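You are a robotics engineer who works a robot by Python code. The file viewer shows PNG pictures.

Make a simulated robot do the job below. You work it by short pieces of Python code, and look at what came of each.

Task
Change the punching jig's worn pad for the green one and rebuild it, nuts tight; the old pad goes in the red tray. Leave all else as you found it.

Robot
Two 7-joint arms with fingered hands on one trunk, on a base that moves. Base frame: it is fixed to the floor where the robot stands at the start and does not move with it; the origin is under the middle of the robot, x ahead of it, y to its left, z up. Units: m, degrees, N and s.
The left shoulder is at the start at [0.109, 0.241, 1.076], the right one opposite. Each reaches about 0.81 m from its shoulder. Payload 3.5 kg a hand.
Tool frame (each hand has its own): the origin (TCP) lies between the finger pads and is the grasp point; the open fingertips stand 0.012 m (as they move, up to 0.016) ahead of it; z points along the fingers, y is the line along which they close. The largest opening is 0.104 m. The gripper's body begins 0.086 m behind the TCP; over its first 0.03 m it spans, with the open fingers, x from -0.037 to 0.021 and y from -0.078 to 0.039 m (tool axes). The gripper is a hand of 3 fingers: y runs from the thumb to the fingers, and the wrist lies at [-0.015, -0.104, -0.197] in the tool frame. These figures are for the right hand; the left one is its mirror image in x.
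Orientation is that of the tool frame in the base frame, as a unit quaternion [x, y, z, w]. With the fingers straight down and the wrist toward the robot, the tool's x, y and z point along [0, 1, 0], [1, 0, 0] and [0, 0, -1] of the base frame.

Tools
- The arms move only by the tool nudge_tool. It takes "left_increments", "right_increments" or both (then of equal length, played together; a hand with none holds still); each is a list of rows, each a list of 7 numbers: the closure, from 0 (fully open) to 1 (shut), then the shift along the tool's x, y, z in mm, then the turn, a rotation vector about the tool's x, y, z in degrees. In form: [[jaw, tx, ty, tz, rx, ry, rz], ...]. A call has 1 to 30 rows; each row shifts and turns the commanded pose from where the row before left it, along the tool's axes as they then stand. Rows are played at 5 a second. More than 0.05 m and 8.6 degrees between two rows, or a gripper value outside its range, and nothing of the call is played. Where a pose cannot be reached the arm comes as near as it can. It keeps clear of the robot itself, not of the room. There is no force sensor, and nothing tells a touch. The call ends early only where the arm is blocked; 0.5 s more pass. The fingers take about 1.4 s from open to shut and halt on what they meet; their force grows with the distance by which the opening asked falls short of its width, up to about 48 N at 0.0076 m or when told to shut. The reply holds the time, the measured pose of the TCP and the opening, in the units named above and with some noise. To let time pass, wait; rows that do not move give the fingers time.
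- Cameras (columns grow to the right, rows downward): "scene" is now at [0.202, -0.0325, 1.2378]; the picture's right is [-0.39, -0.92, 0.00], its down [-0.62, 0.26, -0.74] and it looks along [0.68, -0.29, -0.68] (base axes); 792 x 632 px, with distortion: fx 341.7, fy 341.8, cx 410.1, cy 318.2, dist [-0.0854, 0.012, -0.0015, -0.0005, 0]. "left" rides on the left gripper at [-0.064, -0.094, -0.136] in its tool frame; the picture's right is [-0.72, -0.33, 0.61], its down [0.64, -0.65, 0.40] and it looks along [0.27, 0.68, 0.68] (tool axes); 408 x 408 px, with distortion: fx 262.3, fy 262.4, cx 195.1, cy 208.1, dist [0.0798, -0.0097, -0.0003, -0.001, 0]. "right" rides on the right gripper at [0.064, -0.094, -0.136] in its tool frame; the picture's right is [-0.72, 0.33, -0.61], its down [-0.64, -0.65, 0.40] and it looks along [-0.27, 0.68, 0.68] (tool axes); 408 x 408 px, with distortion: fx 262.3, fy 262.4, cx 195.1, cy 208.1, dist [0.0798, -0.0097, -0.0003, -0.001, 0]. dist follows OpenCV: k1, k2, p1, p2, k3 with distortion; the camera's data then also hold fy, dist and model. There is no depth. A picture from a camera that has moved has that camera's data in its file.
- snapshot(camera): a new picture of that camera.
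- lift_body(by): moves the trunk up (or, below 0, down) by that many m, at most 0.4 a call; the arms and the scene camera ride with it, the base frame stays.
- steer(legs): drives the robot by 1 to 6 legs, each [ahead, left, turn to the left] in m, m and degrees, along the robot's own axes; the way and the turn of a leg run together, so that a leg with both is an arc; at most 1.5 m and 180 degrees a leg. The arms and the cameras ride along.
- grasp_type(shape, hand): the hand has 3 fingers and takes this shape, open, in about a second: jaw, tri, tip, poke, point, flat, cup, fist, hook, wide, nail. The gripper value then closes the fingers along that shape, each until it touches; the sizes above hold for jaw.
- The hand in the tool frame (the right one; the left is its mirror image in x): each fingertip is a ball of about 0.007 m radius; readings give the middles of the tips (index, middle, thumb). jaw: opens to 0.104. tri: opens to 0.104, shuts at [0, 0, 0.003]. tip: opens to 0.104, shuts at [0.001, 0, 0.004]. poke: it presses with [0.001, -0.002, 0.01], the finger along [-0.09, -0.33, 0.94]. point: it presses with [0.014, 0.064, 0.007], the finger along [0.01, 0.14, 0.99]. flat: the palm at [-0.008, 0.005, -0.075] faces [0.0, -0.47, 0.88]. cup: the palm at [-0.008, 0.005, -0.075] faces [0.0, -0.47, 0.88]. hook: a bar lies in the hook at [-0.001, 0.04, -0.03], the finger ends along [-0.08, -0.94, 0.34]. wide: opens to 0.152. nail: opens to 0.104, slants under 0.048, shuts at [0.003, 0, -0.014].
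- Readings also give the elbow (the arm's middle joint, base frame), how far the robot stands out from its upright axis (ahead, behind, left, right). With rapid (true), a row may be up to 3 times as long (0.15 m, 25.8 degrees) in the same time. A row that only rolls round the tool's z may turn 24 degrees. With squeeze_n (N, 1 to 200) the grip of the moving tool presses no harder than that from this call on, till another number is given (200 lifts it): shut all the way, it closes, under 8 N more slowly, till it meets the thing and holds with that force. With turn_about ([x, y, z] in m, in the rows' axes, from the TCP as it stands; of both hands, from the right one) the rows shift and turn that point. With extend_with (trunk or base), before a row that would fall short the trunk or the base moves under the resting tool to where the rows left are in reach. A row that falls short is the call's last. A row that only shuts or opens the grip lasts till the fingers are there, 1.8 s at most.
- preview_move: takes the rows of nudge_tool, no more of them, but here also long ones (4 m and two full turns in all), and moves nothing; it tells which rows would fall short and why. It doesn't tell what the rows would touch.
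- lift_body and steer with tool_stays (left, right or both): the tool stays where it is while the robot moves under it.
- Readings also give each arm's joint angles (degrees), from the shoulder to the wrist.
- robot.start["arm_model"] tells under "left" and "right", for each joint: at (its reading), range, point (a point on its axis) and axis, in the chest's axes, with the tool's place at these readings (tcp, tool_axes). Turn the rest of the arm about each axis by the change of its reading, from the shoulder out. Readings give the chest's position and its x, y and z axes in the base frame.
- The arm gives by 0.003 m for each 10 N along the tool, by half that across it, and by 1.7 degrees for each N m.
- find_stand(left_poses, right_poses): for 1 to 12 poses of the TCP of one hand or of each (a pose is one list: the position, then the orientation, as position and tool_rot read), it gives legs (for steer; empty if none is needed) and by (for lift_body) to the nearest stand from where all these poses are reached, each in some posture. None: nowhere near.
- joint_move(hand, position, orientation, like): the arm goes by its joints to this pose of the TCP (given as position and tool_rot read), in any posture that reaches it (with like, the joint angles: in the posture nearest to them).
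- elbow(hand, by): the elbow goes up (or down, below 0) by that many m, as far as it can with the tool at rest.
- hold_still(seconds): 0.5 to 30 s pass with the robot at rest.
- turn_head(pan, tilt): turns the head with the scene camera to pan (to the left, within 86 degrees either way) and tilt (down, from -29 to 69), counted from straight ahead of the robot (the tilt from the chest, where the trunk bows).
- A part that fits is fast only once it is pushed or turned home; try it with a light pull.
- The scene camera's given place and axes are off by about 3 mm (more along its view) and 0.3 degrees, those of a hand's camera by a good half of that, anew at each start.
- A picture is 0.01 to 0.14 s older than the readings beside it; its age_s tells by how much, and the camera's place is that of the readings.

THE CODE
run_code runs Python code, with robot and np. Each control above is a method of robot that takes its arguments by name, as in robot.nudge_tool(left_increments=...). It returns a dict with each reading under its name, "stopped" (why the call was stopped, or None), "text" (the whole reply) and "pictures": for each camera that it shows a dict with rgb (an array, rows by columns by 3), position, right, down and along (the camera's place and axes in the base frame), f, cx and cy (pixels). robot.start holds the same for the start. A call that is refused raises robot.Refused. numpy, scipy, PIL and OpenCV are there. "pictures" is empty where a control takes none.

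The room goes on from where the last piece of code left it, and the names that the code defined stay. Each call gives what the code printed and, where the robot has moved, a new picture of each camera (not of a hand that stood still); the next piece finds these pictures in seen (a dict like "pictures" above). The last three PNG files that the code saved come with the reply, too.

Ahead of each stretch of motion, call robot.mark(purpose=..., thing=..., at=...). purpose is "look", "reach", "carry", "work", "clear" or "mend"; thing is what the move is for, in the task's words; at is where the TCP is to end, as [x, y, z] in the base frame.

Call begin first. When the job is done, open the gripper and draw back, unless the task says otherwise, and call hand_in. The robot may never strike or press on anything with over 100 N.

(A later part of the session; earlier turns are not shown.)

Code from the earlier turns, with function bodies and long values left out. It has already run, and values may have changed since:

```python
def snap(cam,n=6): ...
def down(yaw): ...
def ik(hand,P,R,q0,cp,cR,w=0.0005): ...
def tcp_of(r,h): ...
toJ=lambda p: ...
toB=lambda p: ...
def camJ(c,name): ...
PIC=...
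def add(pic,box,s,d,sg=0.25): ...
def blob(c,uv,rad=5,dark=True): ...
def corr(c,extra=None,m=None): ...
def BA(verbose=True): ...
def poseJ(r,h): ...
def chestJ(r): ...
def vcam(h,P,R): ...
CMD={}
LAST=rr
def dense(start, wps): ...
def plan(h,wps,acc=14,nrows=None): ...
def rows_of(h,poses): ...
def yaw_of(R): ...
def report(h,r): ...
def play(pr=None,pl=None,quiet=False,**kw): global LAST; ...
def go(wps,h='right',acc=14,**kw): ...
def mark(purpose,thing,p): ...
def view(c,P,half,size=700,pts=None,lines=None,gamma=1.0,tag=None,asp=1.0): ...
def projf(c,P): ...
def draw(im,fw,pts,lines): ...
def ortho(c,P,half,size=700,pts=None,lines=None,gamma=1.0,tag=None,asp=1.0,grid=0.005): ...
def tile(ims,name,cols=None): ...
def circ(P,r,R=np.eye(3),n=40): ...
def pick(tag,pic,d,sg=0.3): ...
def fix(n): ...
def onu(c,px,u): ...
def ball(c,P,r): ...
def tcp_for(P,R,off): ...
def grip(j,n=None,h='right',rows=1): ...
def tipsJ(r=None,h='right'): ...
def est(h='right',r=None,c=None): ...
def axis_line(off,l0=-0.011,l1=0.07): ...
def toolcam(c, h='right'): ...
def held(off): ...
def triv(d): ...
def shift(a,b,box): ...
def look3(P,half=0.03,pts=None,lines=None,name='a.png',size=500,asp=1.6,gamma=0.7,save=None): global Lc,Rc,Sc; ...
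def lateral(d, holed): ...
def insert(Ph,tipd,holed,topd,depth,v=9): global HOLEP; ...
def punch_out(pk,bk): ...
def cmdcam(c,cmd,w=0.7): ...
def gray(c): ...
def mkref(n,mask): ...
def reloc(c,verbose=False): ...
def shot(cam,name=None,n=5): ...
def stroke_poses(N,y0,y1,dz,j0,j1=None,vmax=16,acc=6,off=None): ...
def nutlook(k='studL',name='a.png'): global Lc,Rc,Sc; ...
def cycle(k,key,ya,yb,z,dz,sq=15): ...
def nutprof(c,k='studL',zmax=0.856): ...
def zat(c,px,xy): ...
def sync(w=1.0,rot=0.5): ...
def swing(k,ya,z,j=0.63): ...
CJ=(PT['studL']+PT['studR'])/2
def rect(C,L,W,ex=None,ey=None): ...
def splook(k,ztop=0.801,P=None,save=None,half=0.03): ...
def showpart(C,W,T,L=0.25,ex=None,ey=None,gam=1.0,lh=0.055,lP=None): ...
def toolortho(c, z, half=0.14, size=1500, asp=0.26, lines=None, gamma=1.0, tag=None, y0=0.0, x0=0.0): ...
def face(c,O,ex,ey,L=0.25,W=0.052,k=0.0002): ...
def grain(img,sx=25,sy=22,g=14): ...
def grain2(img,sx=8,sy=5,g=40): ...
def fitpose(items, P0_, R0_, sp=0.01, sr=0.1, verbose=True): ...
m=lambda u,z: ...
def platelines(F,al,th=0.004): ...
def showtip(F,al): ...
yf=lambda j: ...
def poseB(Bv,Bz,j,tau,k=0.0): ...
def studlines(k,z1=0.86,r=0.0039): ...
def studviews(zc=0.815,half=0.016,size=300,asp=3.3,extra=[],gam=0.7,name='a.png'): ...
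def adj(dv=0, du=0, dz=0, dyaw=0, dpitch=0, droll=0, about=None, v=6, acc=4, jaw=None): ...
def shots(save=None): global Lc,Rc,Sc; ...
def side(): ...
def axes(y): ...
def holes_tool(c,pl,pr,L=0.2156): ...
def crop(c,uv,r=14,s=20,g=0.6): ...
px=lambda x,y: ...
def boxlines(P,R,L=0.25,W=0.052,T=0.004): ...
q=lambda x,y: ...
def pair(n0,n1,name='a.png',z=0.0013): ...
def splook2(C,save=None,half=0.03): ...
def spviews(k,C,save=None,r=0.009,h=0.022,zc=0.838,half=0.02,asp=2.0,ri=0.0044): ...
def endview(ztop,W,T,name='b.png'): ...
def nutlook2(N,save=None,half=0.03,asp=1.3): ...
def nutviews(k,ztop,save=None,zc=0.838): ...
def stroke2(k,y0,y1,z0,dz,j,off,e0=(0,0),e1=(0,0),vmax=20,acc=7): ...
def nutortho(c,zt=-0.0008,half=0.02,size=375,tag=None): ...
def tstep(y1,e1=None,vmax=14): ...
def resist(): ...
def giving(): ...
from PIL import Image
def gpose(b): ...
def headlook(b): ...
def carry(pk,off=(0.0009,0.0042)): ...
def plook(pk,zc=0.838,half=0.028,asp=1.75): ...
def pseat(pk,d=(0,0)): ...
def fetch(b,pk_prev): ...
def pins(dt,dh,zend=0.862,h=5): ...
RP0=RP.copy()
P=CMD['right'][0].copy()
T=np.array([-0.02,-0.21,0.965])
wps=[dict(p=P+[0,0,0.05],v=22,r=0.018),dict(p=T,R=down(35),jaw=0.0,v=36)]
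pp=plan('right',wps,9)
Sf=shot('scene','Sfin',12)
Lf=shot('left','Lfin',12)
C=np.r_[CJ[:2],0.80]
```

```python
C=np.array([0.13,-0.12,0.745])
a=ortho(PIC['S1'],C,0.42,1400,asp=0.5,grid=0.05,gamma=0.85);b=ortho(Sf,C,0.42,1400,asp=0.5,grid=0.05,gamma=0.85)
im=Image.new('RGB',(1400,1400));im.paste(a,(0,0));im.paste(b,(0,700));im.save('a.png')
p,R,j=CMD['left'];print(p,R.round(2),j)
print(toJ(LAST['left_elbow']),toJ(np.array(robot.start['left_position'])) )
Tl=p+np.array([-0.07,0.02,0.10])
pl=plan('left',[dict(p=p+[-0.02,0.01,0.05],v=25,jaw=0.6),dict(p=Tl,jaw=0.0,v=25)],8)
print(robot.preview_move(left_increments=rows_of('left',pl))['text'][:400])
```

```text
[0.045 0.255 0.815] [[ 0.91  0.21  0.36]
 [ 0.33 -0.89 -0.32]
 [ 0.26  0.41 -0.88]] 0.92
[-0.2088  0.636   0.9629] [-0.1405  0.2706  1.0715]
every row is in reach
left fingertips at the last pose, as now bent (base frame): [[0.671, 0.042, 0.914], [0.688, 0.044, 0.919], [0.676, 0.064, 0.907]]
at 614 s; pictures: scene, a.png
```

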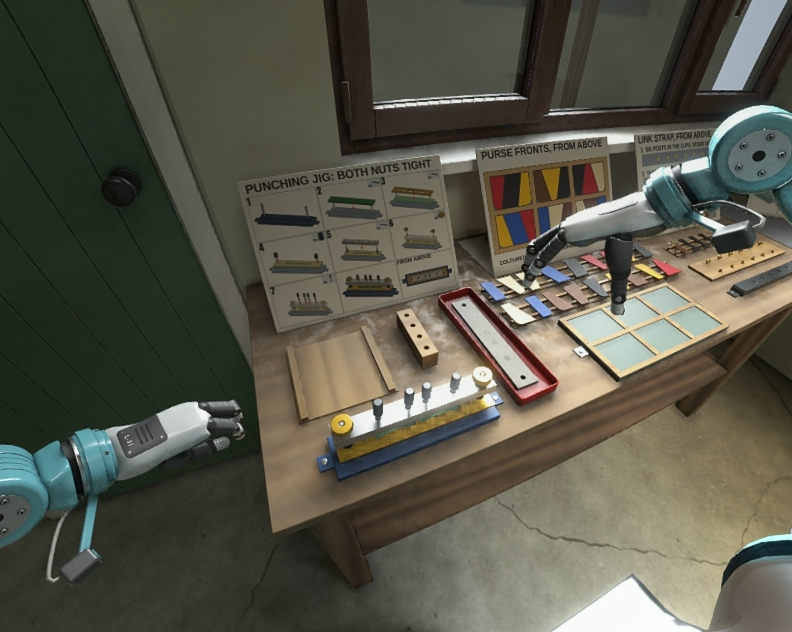

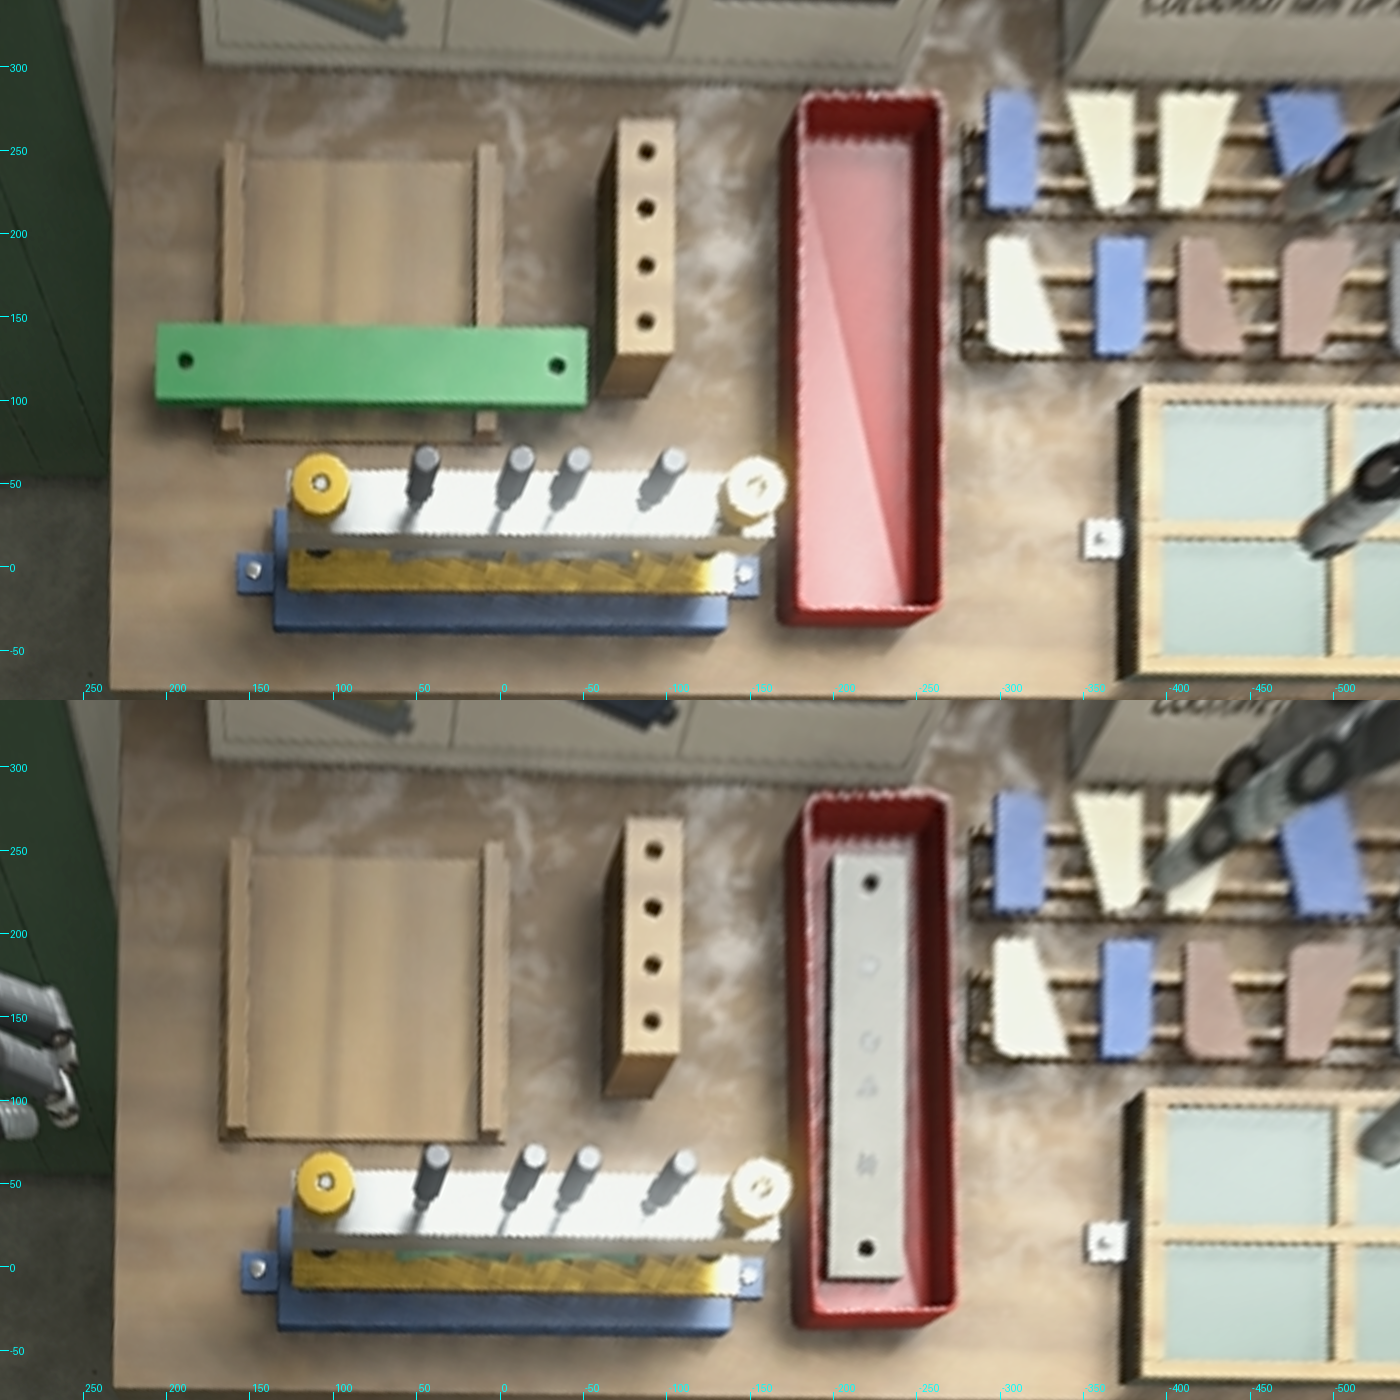

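```python
mark('clear','punching jig',Tl)
play(None,pl)
Sf=shot('scene',None,8)
tile([view(Sf,np.r_[0.05,-0.05,0.78],0.26,1300,asp=0.7,gamma=0.85)],'a.png')
print(LAST['left_opening'],LAST['right_opening'])
```

```text
left t 616.7 cmd [-25. 275. 915.] yaw -76.9 err [-0.9 -0.3  0. ] [ 0.05 -0.29 -0.14] open 0.0897 q [68.5, 73.5, -57.2, 141.1, 78.8, -33.1, -13.3] stopped None
0.0897 0.099
at 617 s; pictures: scene, left, a.png
```

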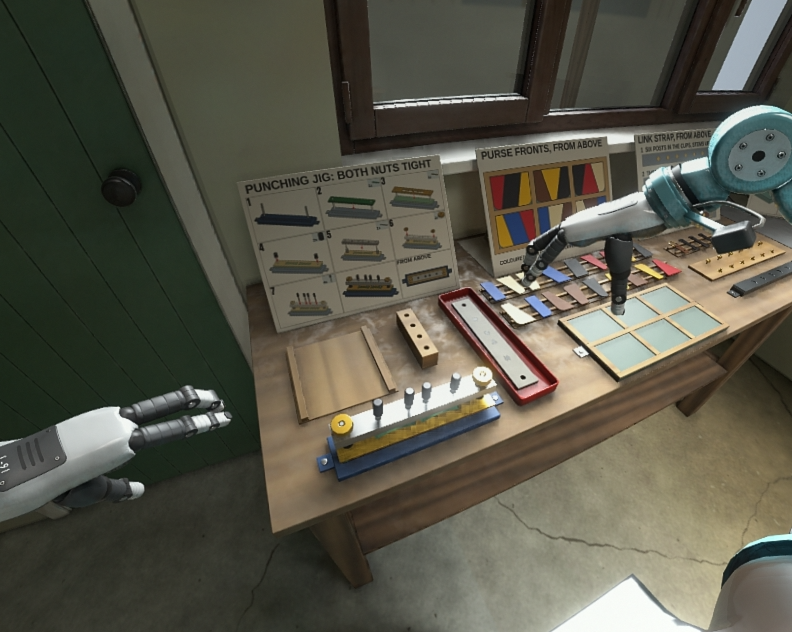

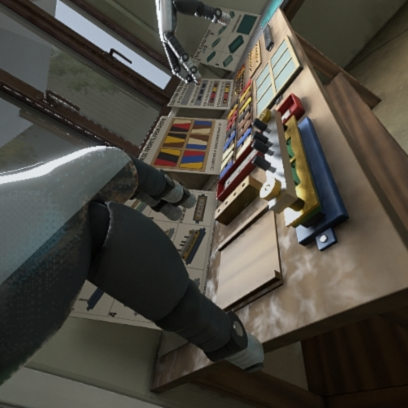

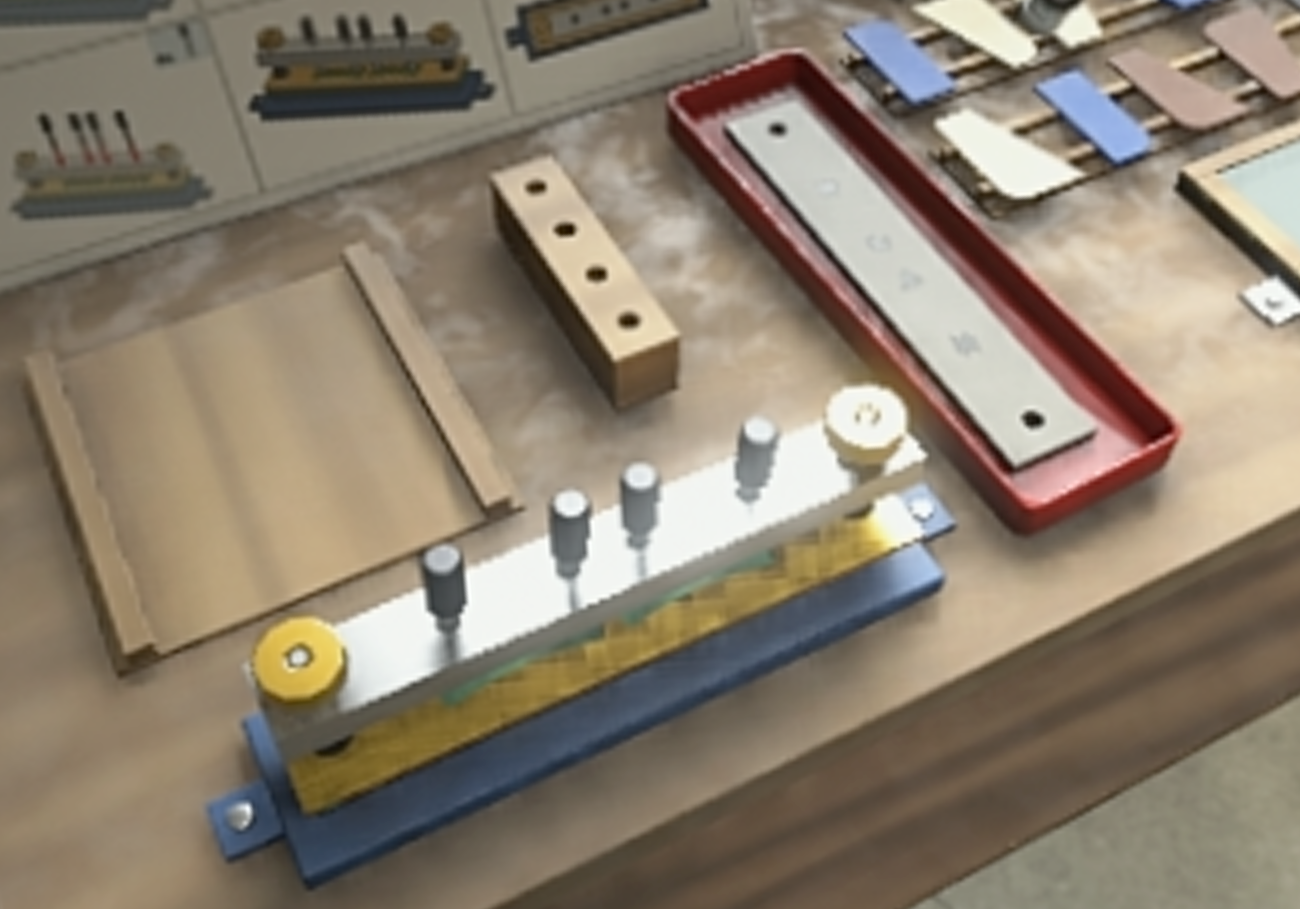

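Request:
hand_in()

```text
Handed in.
```

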